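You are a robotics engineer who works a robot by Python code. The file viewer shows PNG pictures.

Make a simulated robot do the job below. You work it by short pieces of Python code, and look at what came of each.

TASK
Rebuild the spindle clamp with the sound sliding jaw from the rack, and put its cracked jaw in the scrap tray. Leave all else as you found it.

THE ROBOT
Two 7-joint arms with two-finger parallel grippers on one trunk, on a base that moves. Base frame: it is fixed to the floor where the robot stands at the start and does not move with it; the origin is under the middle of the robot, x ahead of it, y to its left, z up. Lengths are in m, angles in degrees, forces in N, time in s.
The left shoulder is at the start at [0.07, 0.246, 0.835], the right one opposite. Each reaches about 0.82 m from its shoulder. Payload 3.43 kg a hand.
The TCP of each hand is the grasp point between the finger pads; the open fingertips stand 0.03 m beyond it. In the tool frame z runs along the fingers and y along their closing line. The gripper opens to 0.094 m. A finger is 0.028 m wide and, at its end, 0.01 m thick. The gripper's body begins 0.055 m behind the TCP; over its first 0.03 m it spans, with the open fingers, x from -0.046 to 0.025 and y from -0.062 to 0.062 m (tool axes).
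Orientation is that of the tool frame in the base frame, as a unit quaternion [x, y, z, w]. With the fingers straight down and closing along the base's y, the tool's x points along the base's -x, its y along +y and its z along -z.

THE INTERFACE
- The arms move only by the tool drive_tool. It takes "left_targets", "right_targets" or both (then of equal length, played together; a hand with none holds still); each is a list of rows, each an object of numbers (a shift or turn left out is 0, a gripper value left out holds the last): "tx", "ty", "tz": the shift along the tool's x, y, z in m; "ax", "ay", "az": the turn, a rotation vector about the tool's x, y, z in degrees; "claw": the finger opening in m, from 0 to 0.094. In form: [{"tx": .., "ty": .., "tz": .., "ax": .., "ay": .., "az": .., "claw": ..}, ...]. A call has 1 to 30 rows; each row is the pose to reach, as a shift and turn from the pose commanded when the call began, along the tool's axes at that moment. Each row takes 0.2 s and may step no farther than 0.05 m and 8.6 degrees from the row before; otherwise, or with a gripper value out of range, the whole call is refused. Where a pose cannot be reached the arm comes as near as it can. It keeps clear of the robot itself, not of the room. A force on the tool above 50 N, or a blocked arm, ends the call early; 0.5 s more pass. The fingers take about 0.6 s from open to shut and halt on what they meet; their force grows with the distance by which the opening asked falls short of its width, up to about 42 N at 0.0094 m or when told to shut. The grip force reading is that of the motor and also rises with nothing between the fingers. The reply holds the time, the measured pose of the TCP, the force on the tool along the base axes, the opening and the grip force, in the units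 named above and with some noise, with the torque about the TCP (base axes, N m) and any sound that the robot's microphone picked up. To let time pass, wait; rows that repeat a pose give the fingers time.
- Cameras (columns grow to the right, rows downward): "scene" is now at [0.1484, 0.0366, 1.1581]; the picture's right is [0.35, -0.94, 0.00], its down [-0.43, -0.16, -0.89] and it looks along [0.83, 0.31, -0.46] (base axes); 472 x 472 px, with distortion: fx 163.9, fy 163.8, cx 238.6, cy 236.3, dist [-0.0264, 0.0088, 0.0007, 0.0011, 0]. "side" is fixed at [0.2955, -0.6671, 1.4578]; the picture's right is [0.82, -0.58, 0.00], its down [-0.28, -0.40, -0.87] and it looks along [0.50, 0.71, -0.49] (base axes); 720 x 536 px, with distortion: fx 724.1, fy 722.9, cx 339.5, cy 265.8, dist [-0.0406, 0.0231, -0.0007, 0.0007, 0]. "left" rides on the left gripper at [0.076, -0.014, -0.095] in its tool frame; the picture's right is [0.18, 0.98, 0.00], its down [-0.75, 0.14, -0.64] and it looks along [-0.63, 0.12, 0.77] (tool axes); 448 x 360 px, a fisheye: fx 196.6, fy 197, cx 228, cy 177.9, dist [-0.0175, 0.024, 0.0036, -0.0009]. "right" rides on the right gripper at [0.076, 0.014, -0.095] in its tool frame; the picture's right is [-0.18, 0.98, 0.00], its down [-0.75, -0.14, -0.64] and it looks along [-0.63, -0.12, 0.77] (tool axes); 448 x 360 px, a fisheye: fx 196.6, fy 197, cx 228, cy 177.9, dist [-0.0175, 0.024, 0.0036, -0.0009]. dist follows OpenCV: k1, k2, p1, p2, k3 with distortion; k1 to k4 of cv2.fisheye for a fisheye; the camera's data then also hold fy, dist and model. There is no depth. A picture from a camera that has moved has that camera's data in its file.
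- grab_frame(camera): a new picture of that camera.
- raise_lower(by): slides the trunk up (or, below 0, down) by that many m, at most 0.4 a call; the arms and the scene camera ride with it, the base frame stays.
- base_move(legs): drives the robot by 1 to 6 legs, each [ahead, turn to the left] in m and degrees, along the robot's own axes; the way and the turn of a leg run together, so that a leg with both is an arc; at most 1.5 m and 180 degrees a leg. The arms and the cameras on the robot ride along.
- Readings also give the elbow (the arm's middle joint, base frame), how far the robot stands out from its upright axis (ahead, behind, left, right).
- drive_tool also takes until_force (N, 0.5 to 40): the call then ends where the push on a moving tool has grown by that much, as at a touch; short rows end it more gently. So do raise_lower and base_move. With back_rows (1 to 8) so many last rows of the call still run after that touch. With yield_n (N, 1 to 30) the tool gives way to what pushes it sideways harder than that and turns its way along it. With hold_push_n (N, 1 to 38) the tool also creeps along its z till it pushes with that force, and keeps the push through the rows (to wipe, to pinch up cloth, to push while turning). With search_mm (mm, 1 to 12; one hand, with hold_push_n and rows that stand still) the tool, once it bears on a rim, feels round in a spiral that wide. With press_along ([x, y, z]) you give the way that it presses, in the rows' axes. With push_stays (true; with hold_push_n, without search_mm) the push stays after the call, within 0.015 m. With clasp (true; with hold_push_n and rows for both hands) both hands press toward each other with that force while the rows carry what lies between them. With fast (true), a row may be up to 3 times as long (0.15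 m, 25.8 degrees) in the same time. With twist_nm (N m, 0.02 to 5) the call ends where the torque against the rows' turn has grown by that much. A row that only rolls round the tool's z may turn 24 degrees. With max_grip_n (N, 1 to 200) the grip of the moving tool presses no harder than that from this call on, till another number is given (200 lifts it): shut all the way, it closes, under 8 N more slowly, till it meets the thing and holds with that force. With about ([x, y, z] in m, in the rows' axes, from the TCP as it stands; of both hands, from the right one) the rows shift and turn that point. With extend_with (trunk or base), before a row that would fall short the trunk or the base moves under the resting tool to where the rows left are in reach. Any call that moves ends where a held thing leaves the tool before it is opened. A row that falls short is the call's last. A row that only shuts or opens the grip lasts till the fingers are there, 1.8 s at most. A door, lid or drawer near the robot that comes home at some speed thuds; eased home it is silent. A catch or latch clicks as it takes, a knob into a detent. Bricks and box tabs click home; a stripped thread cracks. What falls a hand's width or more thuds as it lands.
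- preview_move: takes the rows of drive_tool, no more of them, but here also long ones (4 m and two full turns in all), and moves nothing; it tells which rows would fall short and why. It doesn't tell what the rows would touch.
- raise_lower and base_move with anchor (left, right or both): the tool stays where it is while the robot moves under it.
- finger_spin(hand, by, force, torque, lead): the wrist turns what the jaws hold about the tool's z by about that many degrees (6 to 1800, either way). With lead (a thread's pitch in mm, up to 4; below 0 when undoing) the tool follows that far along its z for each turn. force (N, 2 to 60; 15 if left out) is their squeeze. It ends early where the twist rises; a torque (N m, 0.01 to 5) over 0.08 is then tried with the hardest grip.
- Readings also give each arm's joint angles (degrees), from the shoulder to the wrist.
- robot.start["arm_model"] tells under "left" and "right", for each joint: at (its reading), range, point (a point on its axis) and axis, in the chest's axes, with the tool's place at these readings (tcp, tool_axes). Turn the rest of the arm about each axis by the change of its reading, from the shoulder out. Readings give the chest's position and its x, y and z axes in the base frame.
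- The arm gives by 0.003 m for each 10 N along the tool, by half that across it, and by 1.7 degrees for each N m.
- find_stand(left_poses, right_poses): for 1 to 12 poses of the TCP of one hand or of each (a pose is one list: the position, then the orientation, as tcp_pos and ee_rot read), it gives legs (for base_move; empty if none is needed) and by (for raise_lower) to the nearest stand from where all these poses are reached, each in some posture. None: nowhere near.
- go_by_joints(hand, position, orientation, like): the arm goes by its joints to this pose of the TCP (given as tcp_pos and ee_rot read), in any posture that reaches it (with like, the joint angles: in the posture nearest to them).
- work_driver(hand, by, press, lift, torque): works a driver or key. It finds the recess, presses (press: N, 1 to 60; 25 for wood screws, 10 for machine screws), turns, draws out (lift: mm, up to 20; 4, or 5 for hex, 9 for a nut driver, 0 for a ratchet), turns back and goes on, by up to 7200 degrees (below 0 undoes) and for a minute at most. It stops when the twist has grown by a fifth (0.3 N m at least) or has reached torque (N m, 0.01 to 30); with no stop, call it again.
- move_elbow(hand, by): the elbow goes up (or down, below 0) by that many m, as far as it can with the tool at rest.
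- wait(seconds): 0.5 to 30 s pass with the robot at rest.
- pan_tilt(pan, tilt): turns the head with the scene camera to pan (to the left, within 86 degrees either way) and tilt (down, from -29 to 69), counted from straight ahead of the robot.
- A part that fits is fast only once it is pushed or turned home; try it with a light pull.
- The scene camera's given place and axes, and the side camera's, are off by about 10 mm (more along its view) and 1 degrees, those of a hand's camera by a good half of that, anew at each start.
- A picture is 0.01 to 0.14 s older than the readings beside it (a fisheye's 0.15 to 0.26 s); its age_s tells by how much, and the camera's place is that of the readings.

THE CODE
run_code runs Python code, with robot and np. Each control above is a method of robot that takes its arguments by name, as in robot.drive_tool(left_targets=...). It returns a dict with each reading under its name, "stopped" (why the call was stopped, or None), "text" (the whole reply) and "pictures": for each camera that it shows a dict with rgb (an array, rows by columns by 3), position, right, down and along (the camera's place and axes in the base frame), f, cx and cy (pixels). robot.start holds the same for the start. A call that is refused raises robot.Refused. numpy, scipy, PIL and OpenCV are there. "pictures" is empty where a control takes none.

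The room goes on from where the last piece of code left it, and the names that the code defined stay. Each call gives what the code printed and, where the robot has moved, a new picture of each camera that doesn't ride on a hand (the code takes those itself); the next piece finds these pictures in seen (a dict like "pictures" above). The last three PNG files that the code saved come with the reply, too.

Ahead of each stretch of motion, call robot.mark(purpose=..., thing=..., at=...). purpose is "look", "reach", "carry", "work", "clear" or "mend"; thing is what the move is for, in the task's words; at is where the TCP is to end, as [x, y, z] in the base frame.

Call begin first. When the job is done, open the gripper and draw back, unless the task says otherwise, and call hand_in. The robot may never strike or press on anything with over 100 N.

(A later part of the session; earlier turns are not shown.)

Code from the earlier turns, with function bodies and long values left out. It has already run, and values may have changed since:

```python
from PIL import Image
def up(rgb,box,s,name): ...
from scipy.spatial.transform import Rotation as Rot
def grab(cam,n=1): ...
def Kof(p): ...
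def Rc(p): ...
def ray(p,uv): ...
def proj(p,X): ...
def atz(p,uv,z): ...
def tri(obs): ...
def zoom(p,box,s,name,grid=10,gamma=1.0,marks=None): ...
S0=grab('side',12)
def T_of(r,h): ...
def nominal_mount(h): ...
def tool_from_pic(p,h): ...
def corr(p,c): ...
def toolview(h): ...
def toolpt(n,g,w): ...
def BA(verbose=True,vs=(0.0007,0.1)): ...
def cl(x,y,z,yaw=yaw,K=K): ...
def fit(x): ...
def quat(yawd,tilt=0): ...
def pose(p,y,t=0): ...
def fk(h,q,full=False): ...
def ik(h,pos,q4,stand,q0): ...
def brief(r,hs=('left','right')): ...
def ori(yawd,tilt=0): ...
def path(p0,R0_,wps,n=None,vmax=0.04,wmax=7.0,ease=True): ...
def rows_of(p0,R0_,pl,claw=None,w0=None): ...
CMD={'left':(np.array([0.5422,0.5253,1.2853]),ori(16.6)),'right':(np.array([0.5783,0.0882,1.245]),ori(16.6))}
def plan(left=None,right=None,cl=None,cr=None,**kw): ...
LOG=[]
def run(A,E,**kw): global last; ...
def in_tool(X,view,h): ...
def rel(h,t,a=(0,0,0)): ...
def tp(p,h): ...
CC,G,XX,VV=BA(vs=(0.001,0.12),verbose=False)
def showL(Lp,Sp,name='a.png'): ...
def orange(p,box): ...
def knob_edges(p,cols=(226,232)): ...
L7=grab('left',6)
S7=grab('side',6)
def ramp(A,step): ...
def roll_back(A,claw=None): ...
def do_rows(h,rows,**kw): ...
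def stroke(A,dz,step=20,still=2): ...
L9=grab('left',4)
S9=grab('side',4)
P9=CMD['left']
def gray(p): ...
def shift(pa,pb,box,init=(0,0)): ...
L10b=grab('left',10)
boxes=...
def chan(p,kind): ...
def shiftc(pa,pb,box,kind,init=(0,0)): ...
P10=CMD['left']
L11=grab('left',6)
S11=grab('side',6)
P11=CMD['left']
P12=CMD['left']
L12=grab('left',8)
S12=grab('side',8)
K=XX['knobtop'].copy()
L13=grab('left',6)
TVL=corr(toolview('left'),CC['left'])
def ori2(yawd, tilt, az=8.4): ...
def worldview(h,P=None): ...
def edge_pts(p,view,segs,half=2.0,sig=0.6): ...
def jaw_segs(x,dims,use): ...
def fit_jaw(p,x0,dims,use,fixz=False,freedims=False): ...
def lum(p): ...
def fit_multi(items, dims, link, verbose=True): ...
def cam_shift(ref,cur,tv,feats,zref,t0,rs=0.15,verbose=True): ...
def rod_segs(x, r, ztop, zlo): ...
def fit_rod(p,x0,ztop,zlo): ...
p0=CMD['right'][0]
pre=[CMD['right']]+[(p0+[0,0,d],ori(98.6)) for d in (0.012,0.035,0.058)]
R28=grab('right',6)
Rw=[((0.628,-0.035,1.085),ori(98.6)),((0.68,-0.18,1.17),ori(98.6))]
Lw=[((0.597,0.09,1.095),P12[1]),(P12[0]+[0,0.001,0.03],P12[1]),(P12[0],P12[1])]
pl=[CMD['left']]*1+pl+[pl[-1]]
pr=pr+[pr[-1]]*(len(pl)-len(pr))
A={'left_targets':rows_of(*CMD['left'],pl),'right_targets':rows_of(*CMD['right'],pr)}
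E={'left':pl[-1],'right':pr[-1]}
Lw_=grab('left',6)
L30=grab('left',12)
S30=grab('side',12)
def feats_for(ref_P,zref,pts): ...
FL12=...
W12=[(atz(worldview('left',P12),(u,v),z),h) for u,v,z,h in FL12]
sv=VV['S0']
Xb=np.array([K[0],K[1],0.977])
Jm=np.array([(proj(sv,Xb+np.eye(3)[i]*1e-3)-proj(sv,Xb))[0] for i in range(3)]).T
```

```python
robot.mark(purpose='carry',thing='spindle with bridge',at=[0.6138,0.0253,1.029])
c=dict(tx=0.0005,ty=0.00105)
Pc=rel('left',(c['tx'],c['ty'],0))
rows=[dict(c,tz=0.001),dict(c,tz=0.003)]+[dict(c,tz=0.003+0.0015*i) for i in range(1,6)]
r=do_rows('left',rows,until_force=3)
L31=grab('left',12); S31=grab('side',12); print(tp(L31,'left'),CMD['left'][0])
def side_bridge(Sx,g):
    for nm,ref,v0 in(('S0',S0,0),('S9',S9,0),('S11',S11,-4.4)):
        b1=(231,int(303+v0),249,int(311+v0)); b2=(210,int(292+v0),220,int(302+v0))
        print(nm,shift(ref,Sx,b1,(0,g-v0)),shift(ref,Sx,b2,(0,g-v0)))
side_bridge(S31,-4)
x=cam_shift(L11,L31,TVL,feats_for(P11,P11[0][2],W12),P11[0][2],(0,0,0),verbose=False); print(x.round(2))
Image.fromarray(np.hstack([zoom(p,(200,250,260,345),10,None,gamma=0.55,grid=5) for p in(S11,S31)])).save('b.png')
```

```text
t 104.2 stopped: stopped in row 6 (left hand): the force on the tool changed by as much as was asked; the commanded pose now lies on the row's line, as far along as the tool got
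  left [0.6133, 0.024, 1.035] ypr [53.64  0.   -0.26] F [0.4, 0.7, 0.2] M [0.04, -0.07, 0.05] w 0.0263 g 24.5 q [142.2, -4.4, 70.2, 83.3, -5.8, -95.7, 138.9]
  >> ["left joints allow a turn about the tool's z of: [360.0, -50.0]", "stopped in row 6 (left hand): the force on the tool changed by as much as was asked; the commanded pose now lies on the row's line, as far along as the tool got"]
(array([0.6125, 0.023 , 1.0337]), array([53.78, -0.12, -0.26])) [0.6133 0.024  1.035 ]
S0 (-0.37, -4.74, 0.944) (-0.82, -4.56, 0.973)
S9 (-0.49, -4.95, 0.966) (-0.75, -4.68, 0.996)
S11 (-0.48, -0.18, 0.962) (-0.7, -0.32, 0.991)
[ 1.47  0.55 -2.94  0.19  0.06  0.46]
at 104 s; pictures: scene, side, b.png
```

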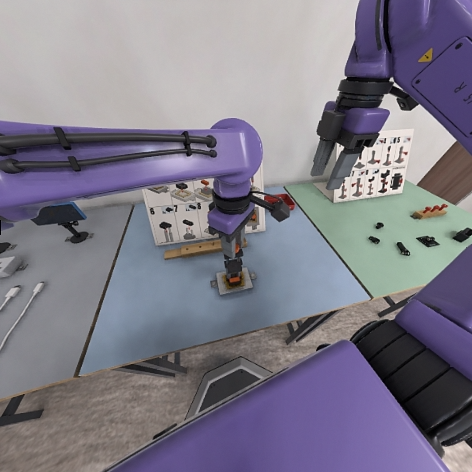

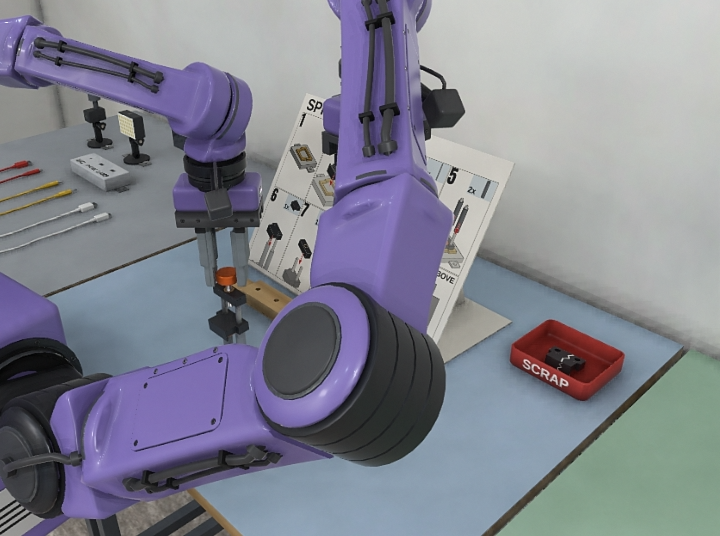

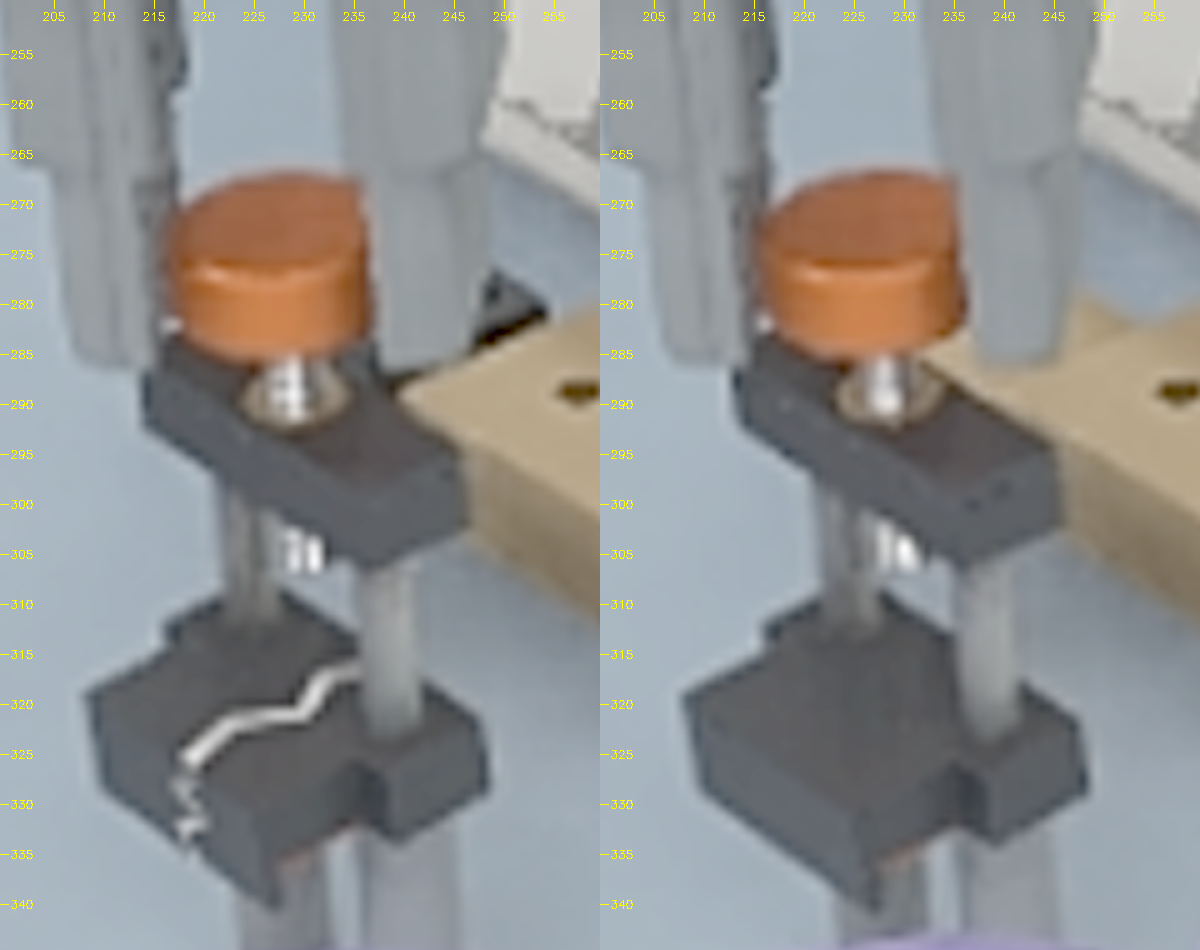

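```python
robot.mark(purpose='work',thing='spindle with bridge',at=[0.614,0.025,1.027])
r=robot.drive_tool(left_targets=[dict(tz=0.0)]*3,hold_push_n=12,search_mm=2); last=r; brief(r,['left'])
L32=grab('left',12); S32=grab('side',12); print(tp(L32,'left'))
side_bridge(S32,0); print(knob_edges(S9),knob_edges(S32))
Image.fromarray(np.hstack([zoom(p,(200,250,260,345),8,None,gamma=0.55,grid=5) for p in(S0,S9,S32)])).save('b.png')
Image.fromarray(np.hstack([zoom(p,(175,60,285,180),7,None,gamma=0.55,grid=5) for p in(L9,L32)])).save('a.png')
```

```text
t 122.6 stopped: None
  left [0.6125, 0.0244, 1.026] ypr [52.72 -0.21 -1.13] F [3.9, -1.3, 9.0] M [-0.04, -0.19, 0.0] w 0.0263 g 25.3 q [145.9, -5.4, 66.2, 85.4, -3.5, -90.3, 133.3]
  >> ["left joints allow a turn about the tool's z of: [360.0, -60.0]", 'the left tool went since the first touch: [-0.0009, 0.0005, -0.0002]']
(array([0.6107, 0.0245, 1.0252]), array([52.95, -0.17, -1.06]))
S0 (-0.26, 1.1, 0.944) (-0.43, 0.87, 0.966)
S9 (-0.23, 0.73, 0.963) (-0.32, 0.82, 0.993)
S11 (-0.17, 5.58, 0.963) (-0.27, 5.32, 0.99)
(np.float64(272.0993788819876), np.float64(290.59276017986895)) (np.float64(272.8407079646018), np.float64(291.6261682230701))
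at 123 s; pictures: scene, side, b.png, a.png
```

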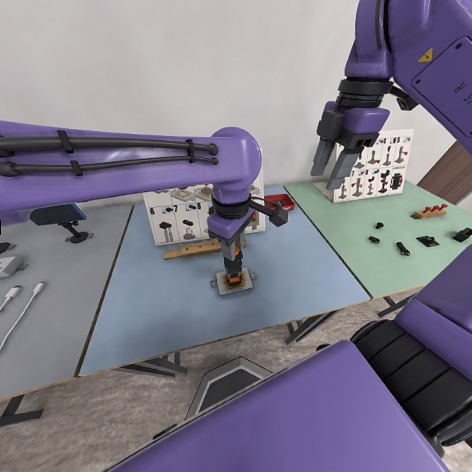

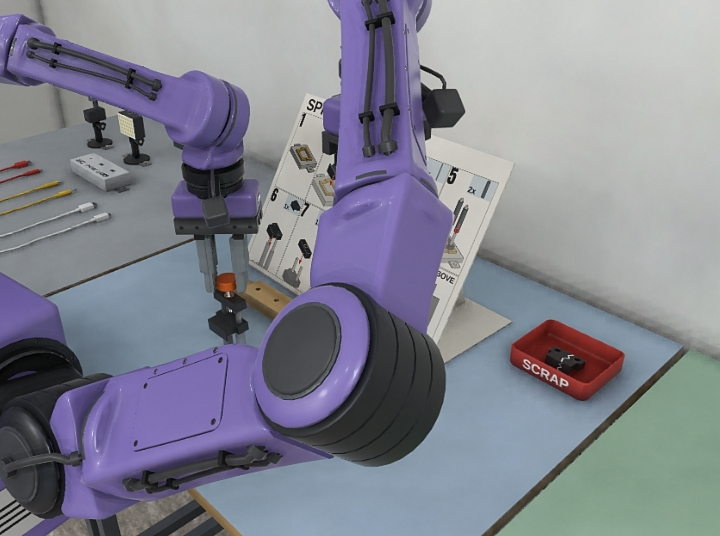

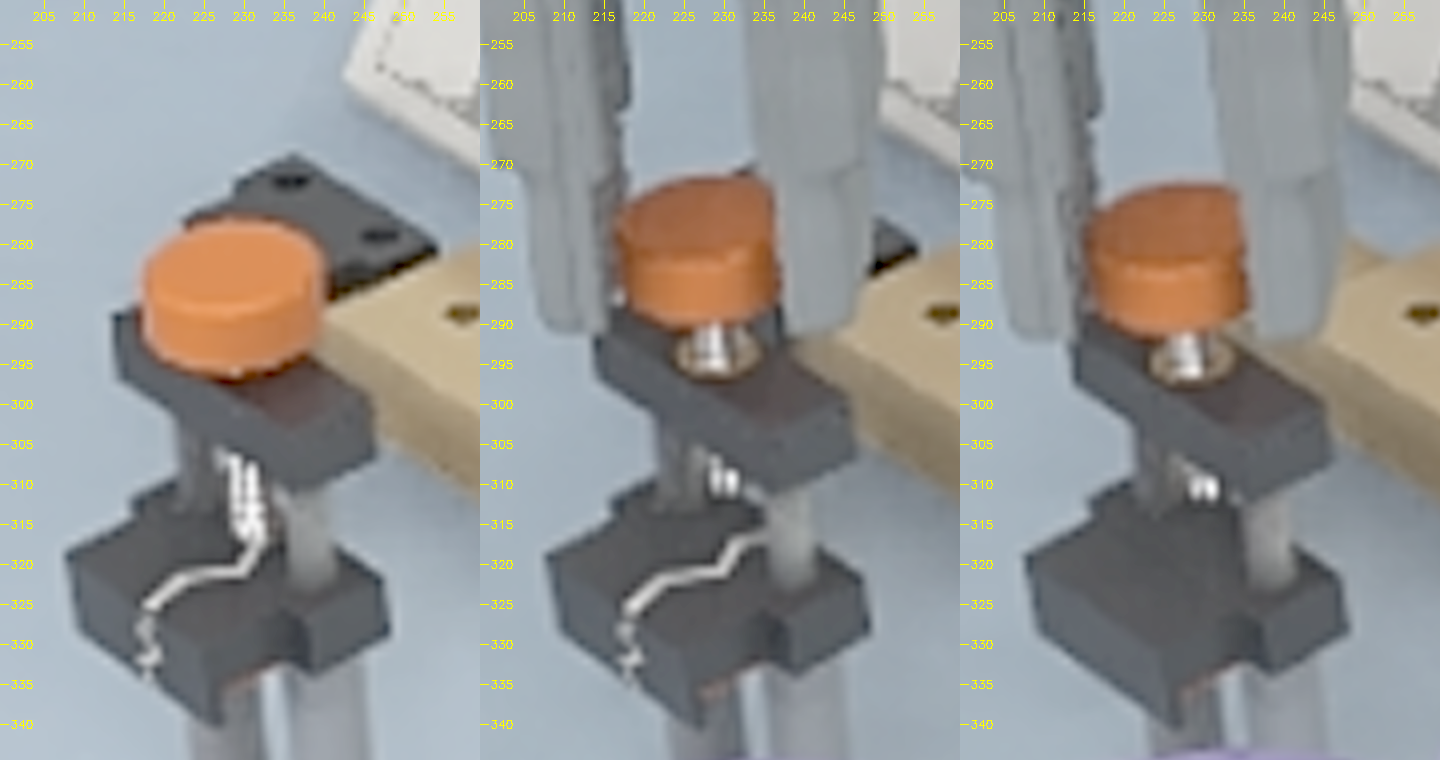

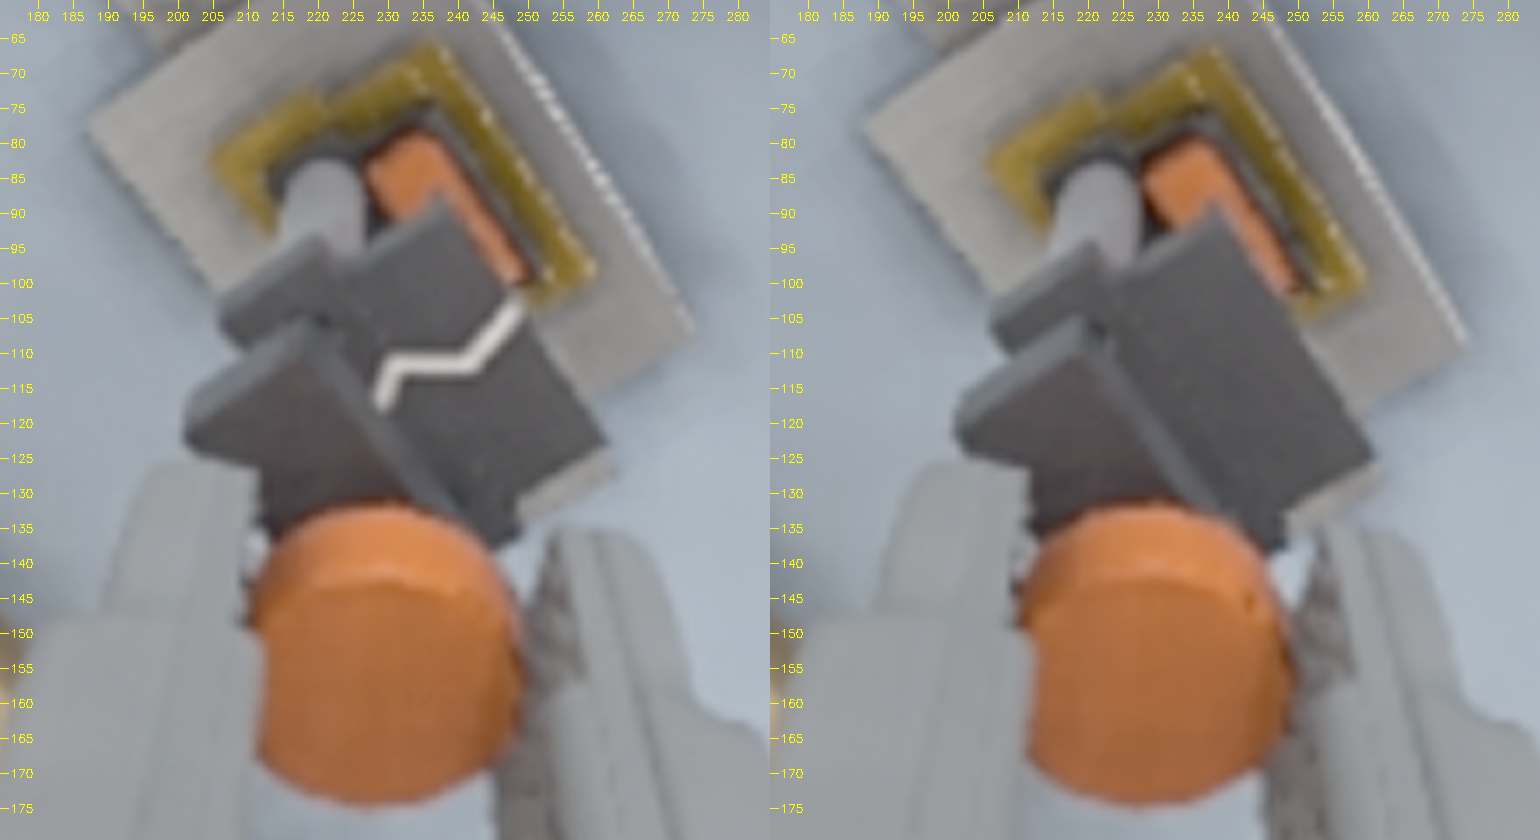

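```python
W12b=[w for w in W12]
x=cam_shift(L9,L32,TVL,feats_for(P9,P9[0][2],W12b),P9[0][2],(0,0,0.001),rs=0.6,verbose=True); print(x.round(2),'world',P9[1].apply(x[:3]).round(2))
pm,Rm=T_of(last,'left'); F=np.array(last['left_wrist_force']); M=np.array(last['left_moment'])
Rcmd=Rot.from_rotvec(-np.radians(1.7)*M)*Rm
r9=[q for q in LOG if abs(q['t']-56.3)<0.1][0]; p9,R9=T_of(r9,'left')
print('turn since then (tool)',np.degrees((R9.inv()*Rm).as_rotvec()).round(2),'pos',((pm-p9)*1e3).round(1),'pic',((tool_from_pic(L32,'left')[0]-tool_from_pic(L9,'left')[0])*1e3).round(1))
for n,b in list(boxes.items())[2:]: print(n,shift(S30,S32,b))
```

```text
cc [0.97 0.97 0.98 0.91 0.89 0.89 0.99 0.99 0.99 1.   0.99] res [[0.0, -0.21], [-0.03, 0.12], [-0.29, 0.48], [0.11, 0.0], [0.15, 0.75], [-1.23, -0.63], [0.05, -0.07], [0.12, -0.05], [0.05, -0.03], [-0.05, -0.06], [-0.03, 0.09]]
[ 1.15  0.49  1.09  0.43 -0.2  -1.5 ] world [-1.07 -0.65 -1.09]
turn since then (tool) [ 0.97 -0.15  0.92] pos [-2.5 -0.2 -1.8] pic [-3.9  0.6 -1.1]
jawL (-0.36, -0.06, 0.995)
jawR (-0.44, -0.04, 0.99)
crack (-2.34, -1.49, 0.972)
sleeves (-0.18, 0.21, 0.984)
rackhole (-0.02, 0.02, 0.998)
at 123 s; pictures: none, as the robot has not moved
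```

```python
CMD['left']=(pm-np.array([F[0]*0.15e-3,F[1]*0.15e-3,F[2]*0.3e-3]),Rcmd)
d=CMD['left'][1].inv().apply([0.0018,0.0,0])
c=dict(tx=float(d[0]),ty=float(d[1]),ax=-0.65,ay=0.1,az=-0.9)
rows=[{k:v*0.5 for k,v in c.items()}]+[c]*5
r=do_rows('left',rows,hold_push_n=18)
L33=grab('left',12); S33=grab('side',12); print(tp(L33,'left'))
side_bridge(S33,0); print(knob_edges(S9),knob_edges(S33))
for n,b in list(boxes.items())[2:]: print(n,shift(S30,S33,b))
Image.fromarray(np.hstack([zoom(p,(200,250,260,345),8,None,gamma=0.55,grid=5) for p in(S0,S9,S33)])).save('b.png')
```

```text
t 123.9 stopped: None
  left [0.6128, 0.0251, 1.0263] ypr [54.36  0.1  -0.2 ] F [2.3, -0.6, 18.2] M [-0.07, -0.11, -0.03] w 0.0263 g 24.5 q [145.8, -6.3, 65.5, 84.0, -2.0, -91.5, 134.4]
  >> ["left joints allow a turn about the tool's z of: [360.0, -50.0]"]
(array([0.6128, 0.0241, 1.0256]), array([ 5.446e+01, -4.000e-02, -1.300e-01]))
S0 (-0.16, 0.87, 0.962) (-0.54, 0.82, 0.966)
S9 (-0.19, 0.45, 0.97) (-0.43, 0.75, 0.991)
S11 (-0.16, 5.33, 0.977) (-0.36, 5.27, 0.987)
(np.float64(272.0993788819876), np.float64(290.59276017986895)) (np.float64(272.8169642857143), np.float64(291.56783919478147))
jawL (-0.27, -0.02, 0.996)
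jawR (-0.21, -0.11, 0.992)
crack (-1.94, -1.29, 0.976)
sleeves (0.05, 0.24, 0.984)
rackhole (-0.03, -0.01, 0.997)
at 124 s; pictures: scene, side, b.png
```

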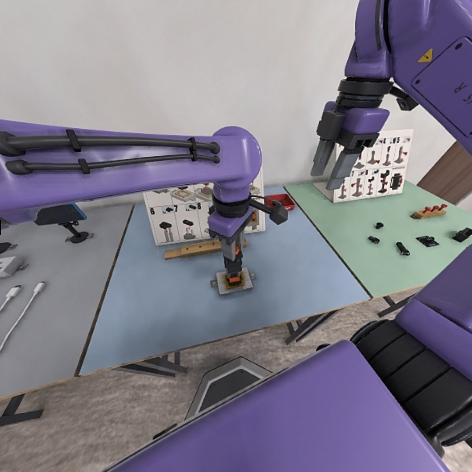

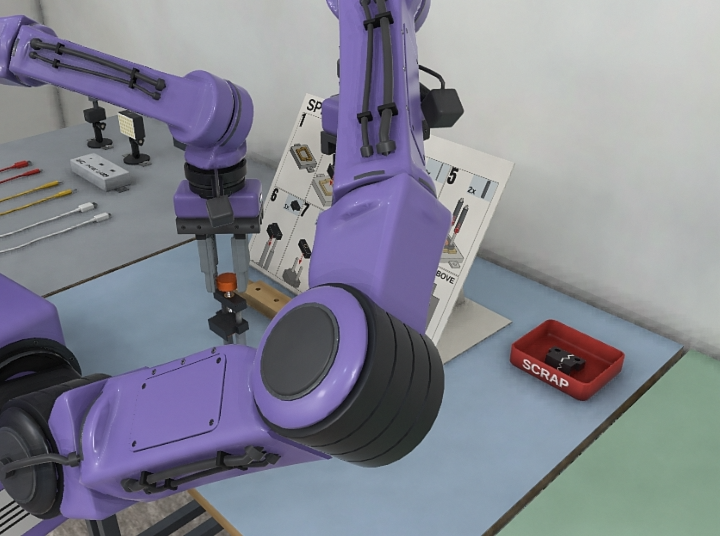

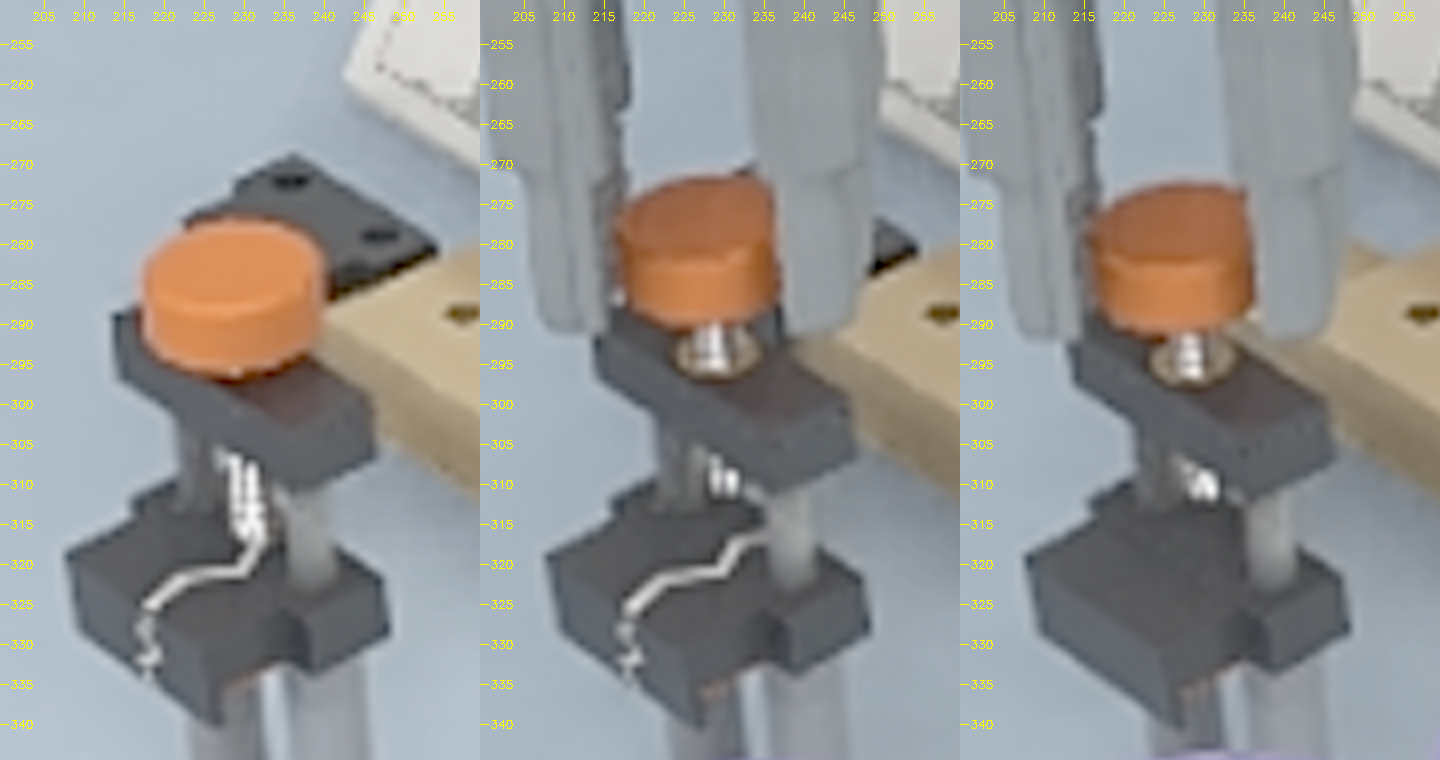

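```python
pm,Rm=T_of(last,'left'); CMD['left']=(pm-np.array([0.0003,0,0.0054]),Rm)
d=Rm.inv().apply([0.0005,0.0,0])
c=dict(tx=float(d[0]),ty=float(d[1]),tz=-0.0045)
r=do_rows('left',[{k:v*0.5 for k,v in c.items()}]+[c]*3)
S34=grab('side',12); side_bridge(S34,0)
```

```text
t 124.8 stopped: None
  left [0.6133, 0.0253, 1.0265] ypr [54.26  0.15  0.21] F [1.2, -1.9, 7.3] M [-0.09, -0.06, -0.03] w 0.0263 g 24.4 q [145.8, -6.4, 65.5, 83.8, -1.6, -92.0, 134.3]
  >> ["left joints allow a turn about the tool's z of: [360.0, -50.0]"]
S0 (-0.28, 0.46, 0.971) (-0.52, 0.57, 0.963)
S9 (-0.29, 0.19, 0.974) (-0.41, 0.47, 0.99)
S11 (-0.21, 5.02, 0.96) (-0.36, 4.94, 0.987)
at 125 s; pictures: scene, side
```

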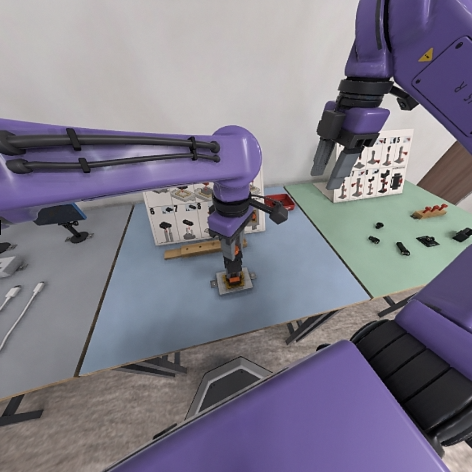

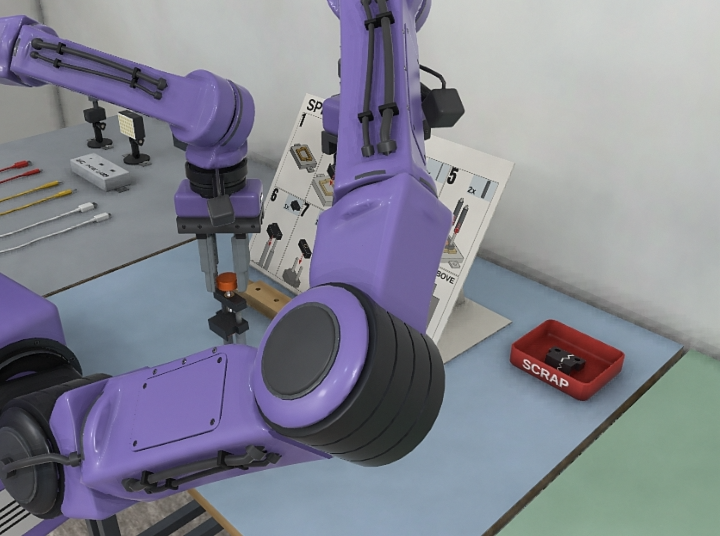

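```python
d=Rm.inv().apply([0.0001,-0.0003,0])
c=dict(tx=float(d[0]),ty=float(d[1]),tz=-0.0042)
r=do_rows('left',[{k:v*f for k,v in c.items()} for f in (0.45,0.8)]+[c]*4)
S35=grab('side',12); L35=grab('left',8); side_bridge(S35,0); print(knob_edges(S35))
Image.fromarray(np.hstack([zoom(p,(200,250,260,345),8,None,gamma=0.55,grid=5) for p in(S0,S9,S35)])).save('b.png')
```

```text
t 126.1 stopped: None
  left [0.6129, 0.0248, 1.0268] ypr [54.26 -0.    0.26] F [1.6, -1.9, -1.2] M [-0.09, -0.1, -0.01] w 0.0263 g 24.6 q [146.0, -6.4, 65.5, 83.8, -1.3, -92.2, 134.4]
  >> ["left joints allow a turn about the tool's z of: [360.0, -50.0]"]
S0 (-0.69, -0.03, 0.987) (-0.76, 0.08, 0.971)
S9 (-0.8, -0.42, 0.96) (-0.67, -0.03, 0.996)
S11 (-0.72, 4.43, 0.961) (-0.56, 4.51, 0.988)
(np.float64(272.0731707317073), np.float64(290.7860465100924))
at 126 s; pictures: scene, side, b.png
```

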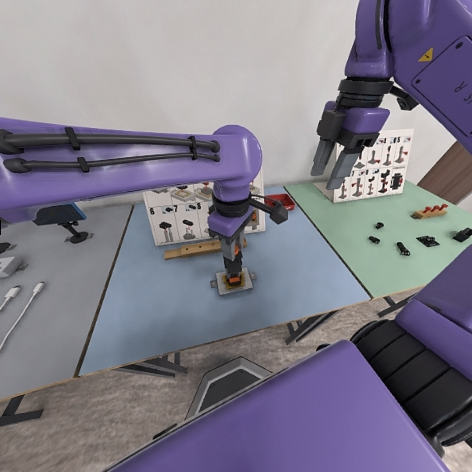

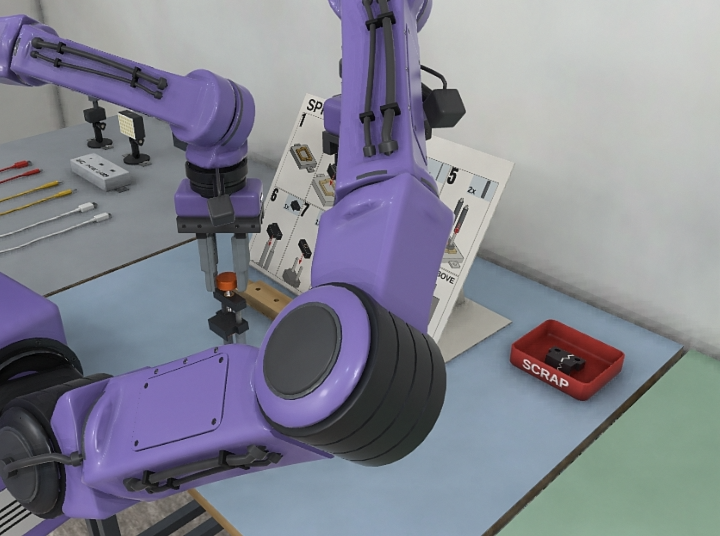

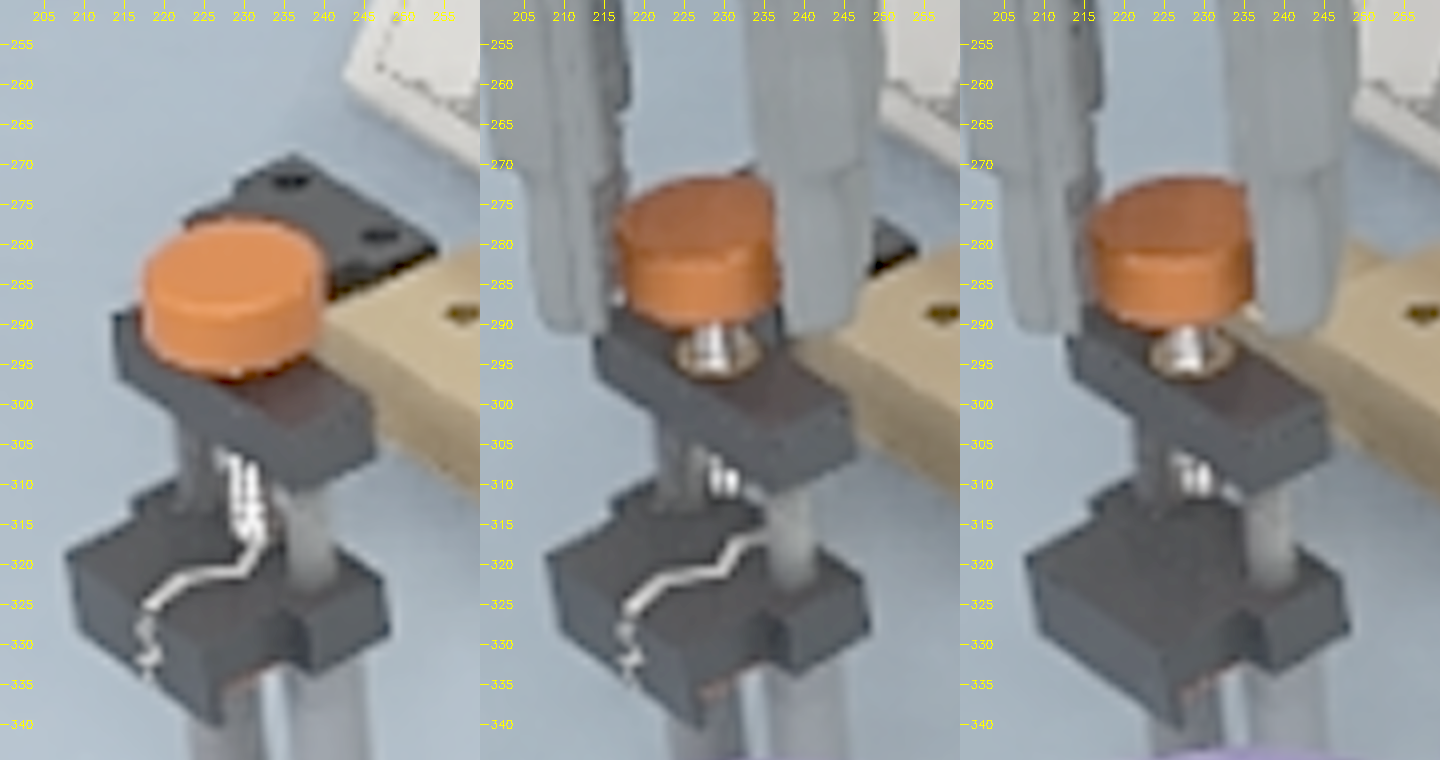

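```python
d=Rm.inv().apply([0.0006,-0.0007,0])
c=dict(tx=float(d[0]),ty=float(d[1]),tz=-0.001)
r=do_rows('left',[dict(c,tz=-0.0003)]+[c]*5)
S36=grab('side',12); L36=grab('left',8); side_bridge(S36,0); print(knob_edges(S36))
for n,b in list(boxes.items())[2:]: print(n,shift(S30,S36,b))
```

```text
t 127.4 stopped: None
  left [0.615, 0.0255, 1.029] ypr [54.41 -0.06  0.36] F [0.1, -0.7, -0.1] M [-0.07, 0.02, -0.01] w 0.0263 g 24.7 q [146.0, -6.6, 65.4, 83.3, -0.9, -92.8, 134.4]
  >> ["left joints allow a turn about the tool's z of: [360.0, -50.0]"]
S0 (-0.18, -1.05, 0.949) (-0.5, -1.19, 0.966)
S9 (-0.23, -1.4, 0.963) (-0.41, -1.26, 0.991)
S11 (-0.24, 3.4, 0.964) (-0.39, 3.19, 0.988)
(np.float64(270.5580357142857), np.float64(289.4042553182458))
jawL (-0.2, -0.24, 0.996)
jawR (-0.17, -0.11, 0.994)
crack (-1.37, -1.02, 0.987)
sleeves (-0.02, 0.01, 0.991)
rackhole (-0.06, -0.01, 0.998)
at 127 s; pictures: scene, side
```

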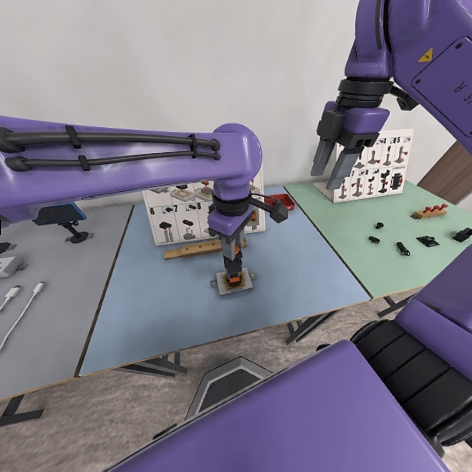

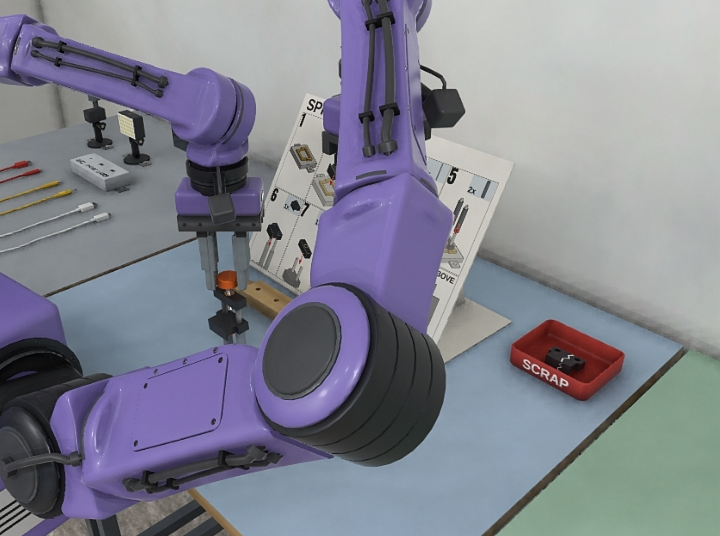

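```python
pm,Rm=T_of(last,'left'); CMD['left']=(np.array([0.6145,0.0252,1.0287]),Rm)
robot.mark(purpose='mend',thing='bridge',at=[0.6146,0.0250,1.015])
p1=np.array([0.6147,0.0250,1.0263]); O1=ori(8.4)
pl=path(*CMD['left'],[(p1,O1)],n=7,wmax=8.2)
rows=rows_of(*CMD['left'],pl)
rows+=[dict(rows[-1],claw=0.032)]
pl2=[(p1-[0,0,d],O1) for d in (0.004,0.008,0.0095,0.0095)]
rows+=rows_of(*CMD['left'],pl2)
r=run({'left_targets':rows},{'left':pl2[-1]})
S37=grab('side',12); L37=grab('left',8); side_bridge(S37,0)
showL(L37,S37)
```

```text
t 130.2 stopped: None
  left [0.6149, 0.0265, 1.0143] ypr [8.49 0.   0.  ] F [-0.4, 0.7, 0.0] M [-0.01, 0.02, 0.0] w 0.0326 g 0.0 q [135.3, -2.9, 74.5, 84.8, -13.0, -97.1, 98.7]
  >> ["left joints allow a turn about the tool's z of: [330.0, -100.0]"]
S0 (0.08, 0.95, 0.863) (-0.06, 0.42, 0.962)
S9 (0.17, 0.66, 0.841) (0.04, 0.28, 0.993)
S11 (0.21, 5.65, 0.822) (0.11, 4.69, 0.986)
at 130 s; pictures: scene, side, a.png
```

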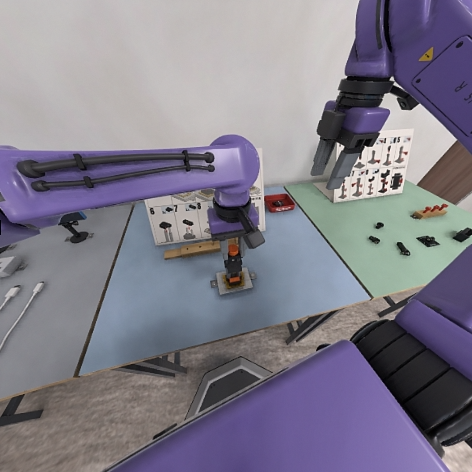

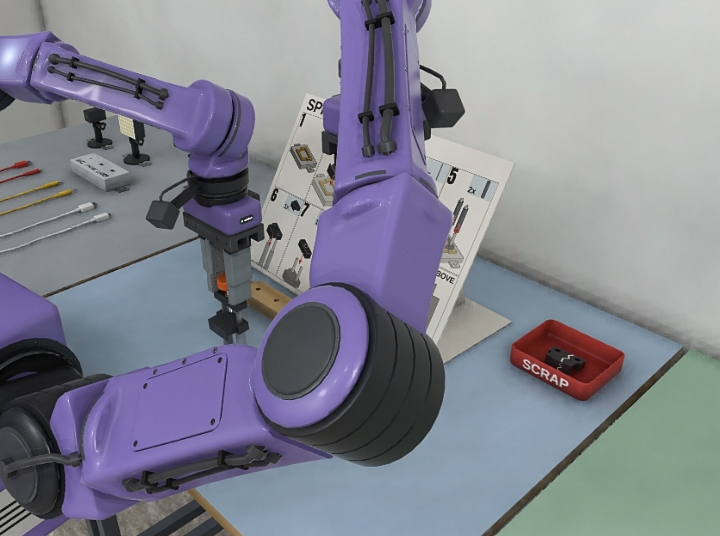

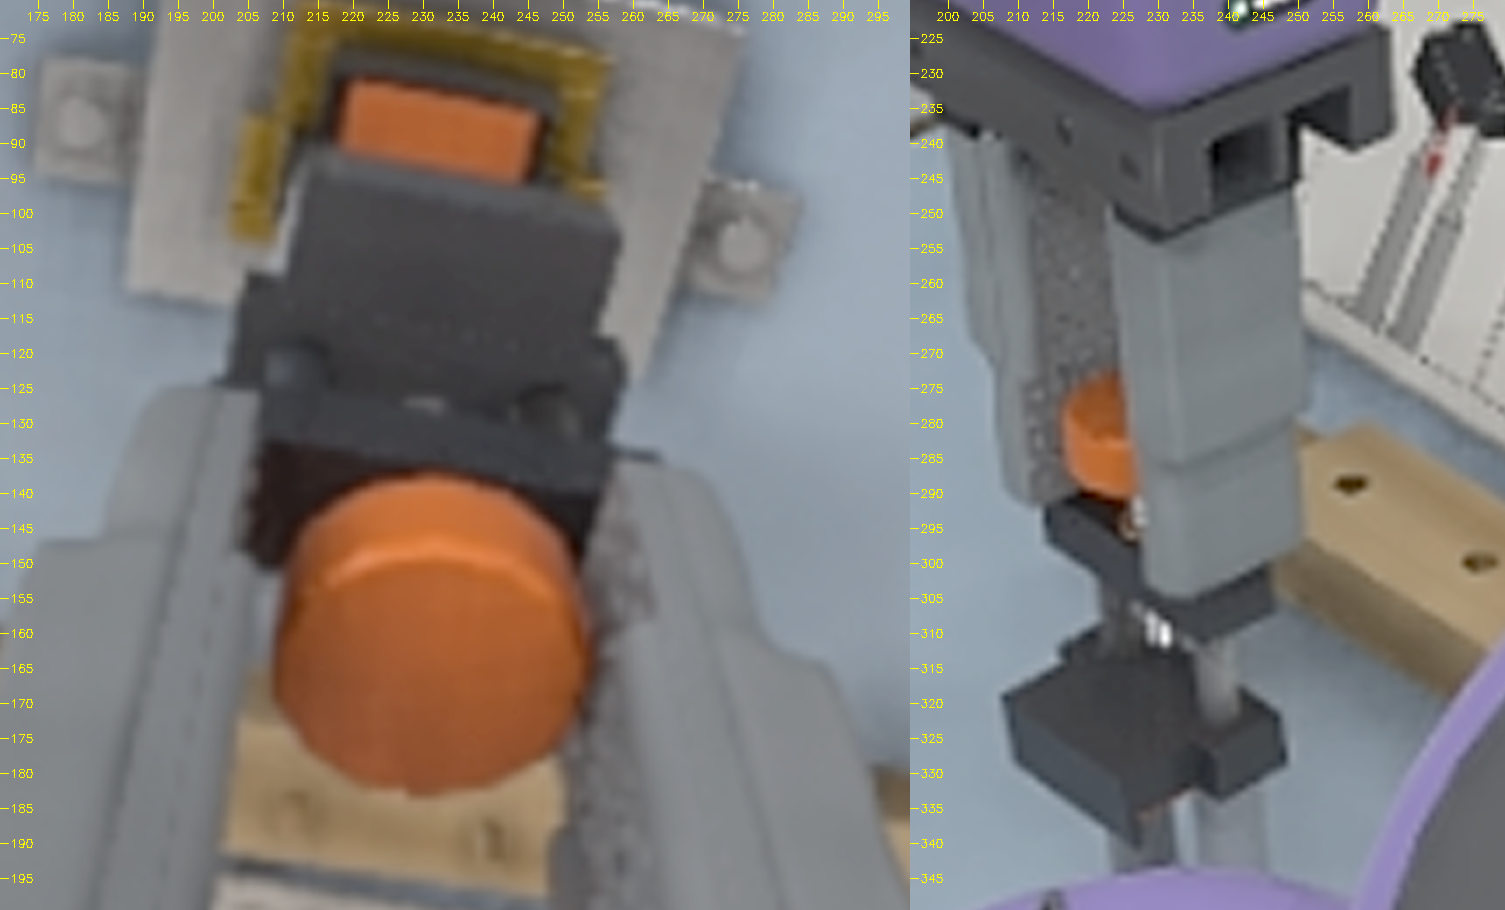

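```python
robot.mark(purpose='work',thing='bridge',at=[0.6146,0.0257,1.012])
P37=CMD['left']
r=do_rows('left',[dict(ty=0.0007)]*8,hold_push_n=30)
S38=grab('side',12); L38=grab('left',8); side_bridge(S38,0)
for n,b in list(boxes.items())[2:]: print(n,shift(S30,S38,b))
showL(L38,S38)
```

```text
t 131.9 stopped: None
  left [0.6145, 0.0253, 1.0142] ypr [ 8.72 -0.44 -0.26] F [1.8, -0.8, 29.4] M [0.12, 0.02, 0.0] w 0.0326 g 0.1 q [135.4, -2.7, 74.1, 85.3, -13.7, -95.9, 98.3]
  >> ["left joints allow a turn about the tool's z of: [330.0, -100.0]", 'heard: snap']
S0 (-0.04, 1.08, 0.793) (-0.15, 0.6, 0.94)
S9 (0.0, 0.76, 0.775) (-0.02, 0.49, 0.972)
S11 None (0.08, 4.92, 0.962)
jawL (-0.21, -0.15, 0.996)
jawR (-0.2, -0.12, 0.993)
crack (-2.11, -1.51, 0.976)
sleeves (0.07, 0.39, 0.979)
rackhole (-0.06, -0.01, 0.998)
at 132 s; pictures: scene, side, a.png
```

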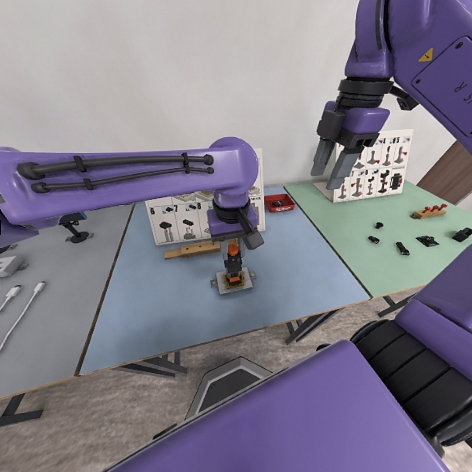

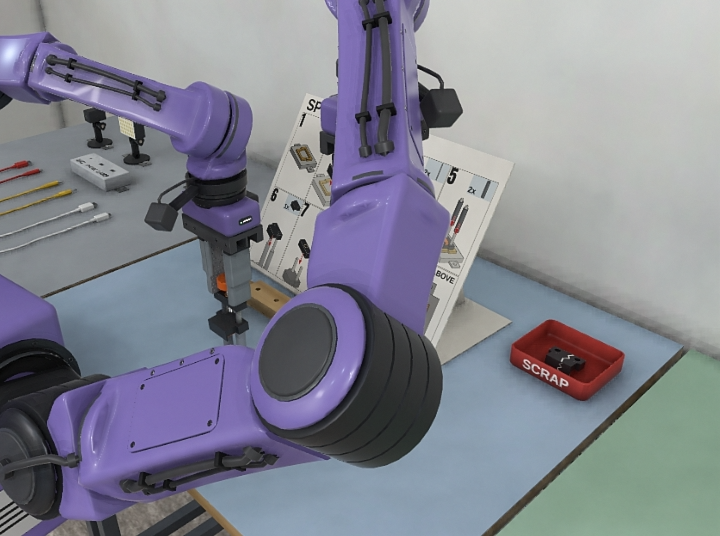

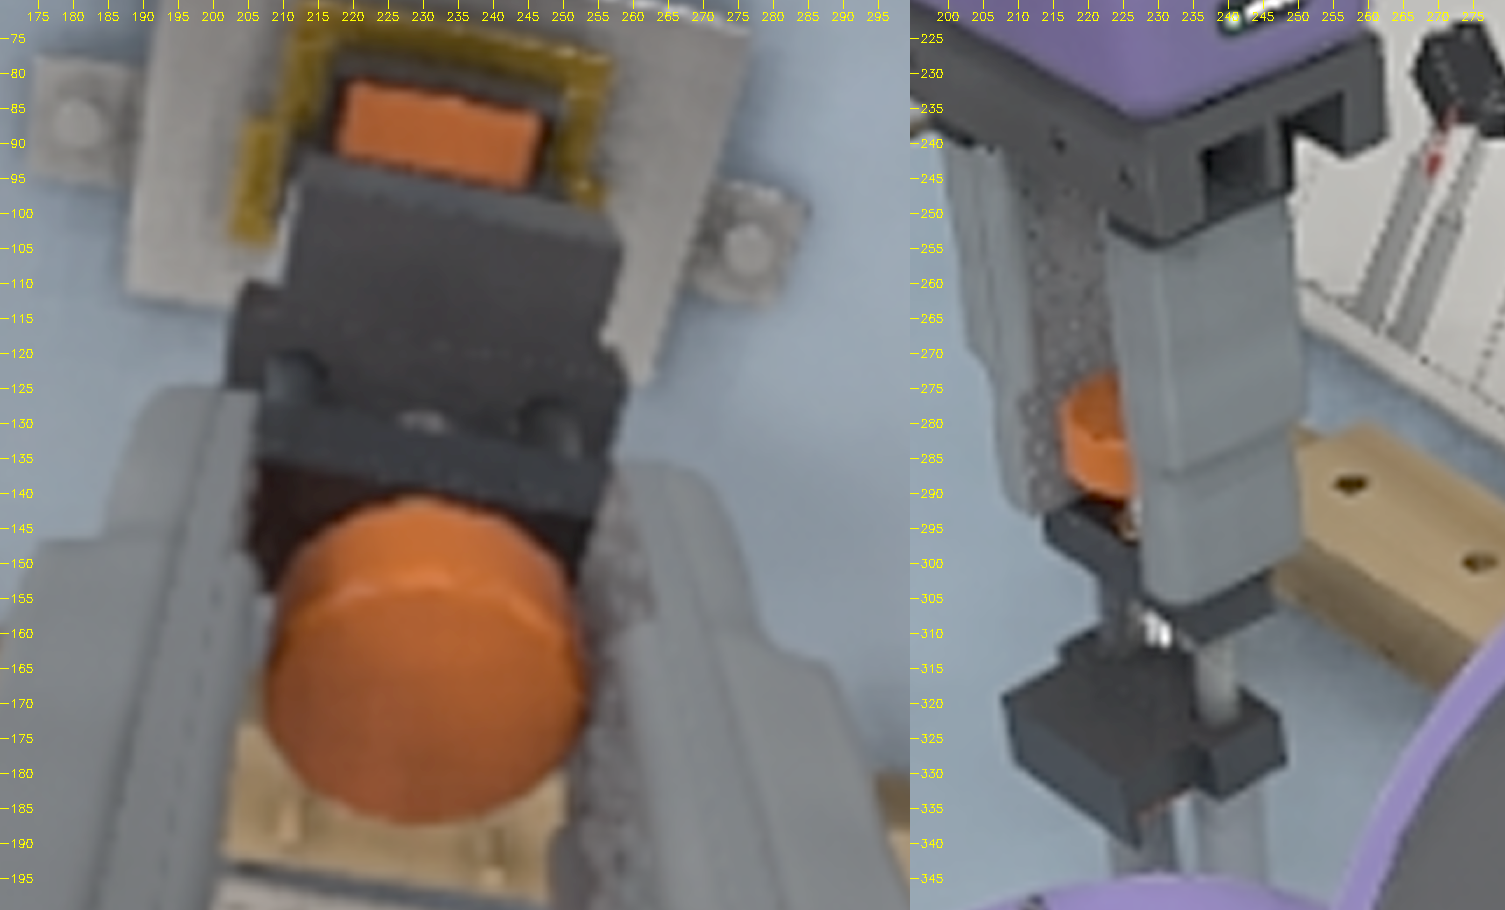

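```python
CMD['left']=(np.array([0.6146,0.0257,1.003]),ori(8.4))
robot.mark(purpose='reach',thing='spindle knob',at=[0.6146,0.0255,1.0265])
rows=[dict(tz=-0.007),dict(tz=-0.015),dict(tz=-0.021,claw=0.038),dict(tz=-0.0235,az=-8)]+[dict(tz=-0.0235,az=float(-8+a)) for a in ramp(-62,22)]
rows+=[dict(rows[-1])]
r=do_rows('left',rows)
S39=grab('side',10); L39=grab('left',8); side_bridge(S39,0); print(knob_edges(S39),tp(L39,'left'))
Image.fromarray(np.hstack([zoom(p,(180,85,280,190),7,None,gamma=0.6,grid=5) for p in(L7,L39)])).save('a.png')
Image.fromarray(np.hstack([zoom(p,(195,250,265,345),8,None,gamma=0.55,grid=5) for p in(S7,S39)])).save('b.png')
```

```text
t 134.0 stopped: None
  left [0.6152, 0.0278, 1.024] ypr [78.56  0.19  0.31] F [0.5, 0.3, -0.2] M [0.02, 0.01, 0.01] w 0.0383 g 0.0 q [151.8, -9.4, 59.4, 84.3, 5.7, -88.1, 151.4]
  >> ["left joints allow a turn about the tool's z of: [360.0, -30.0]"]
S0 (0.05, 0.35, 0.957) (1.15, 0.68, 0.926)
S9 (0.1, 0.04, 0.992) (1.28, 0.64, 0.953)
S11 (0.16, 4.87, 0.976) (1.28, 5.07, 0.94)
(np.float64(272.4070351758794), np.float64(290.8205128190401)) (array([0.6142, 0.025 , 1.0233]), array([78.6 ,  0.28,  0.11]))
at 134 s; pictures: scene, side, a.png, b.png
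```

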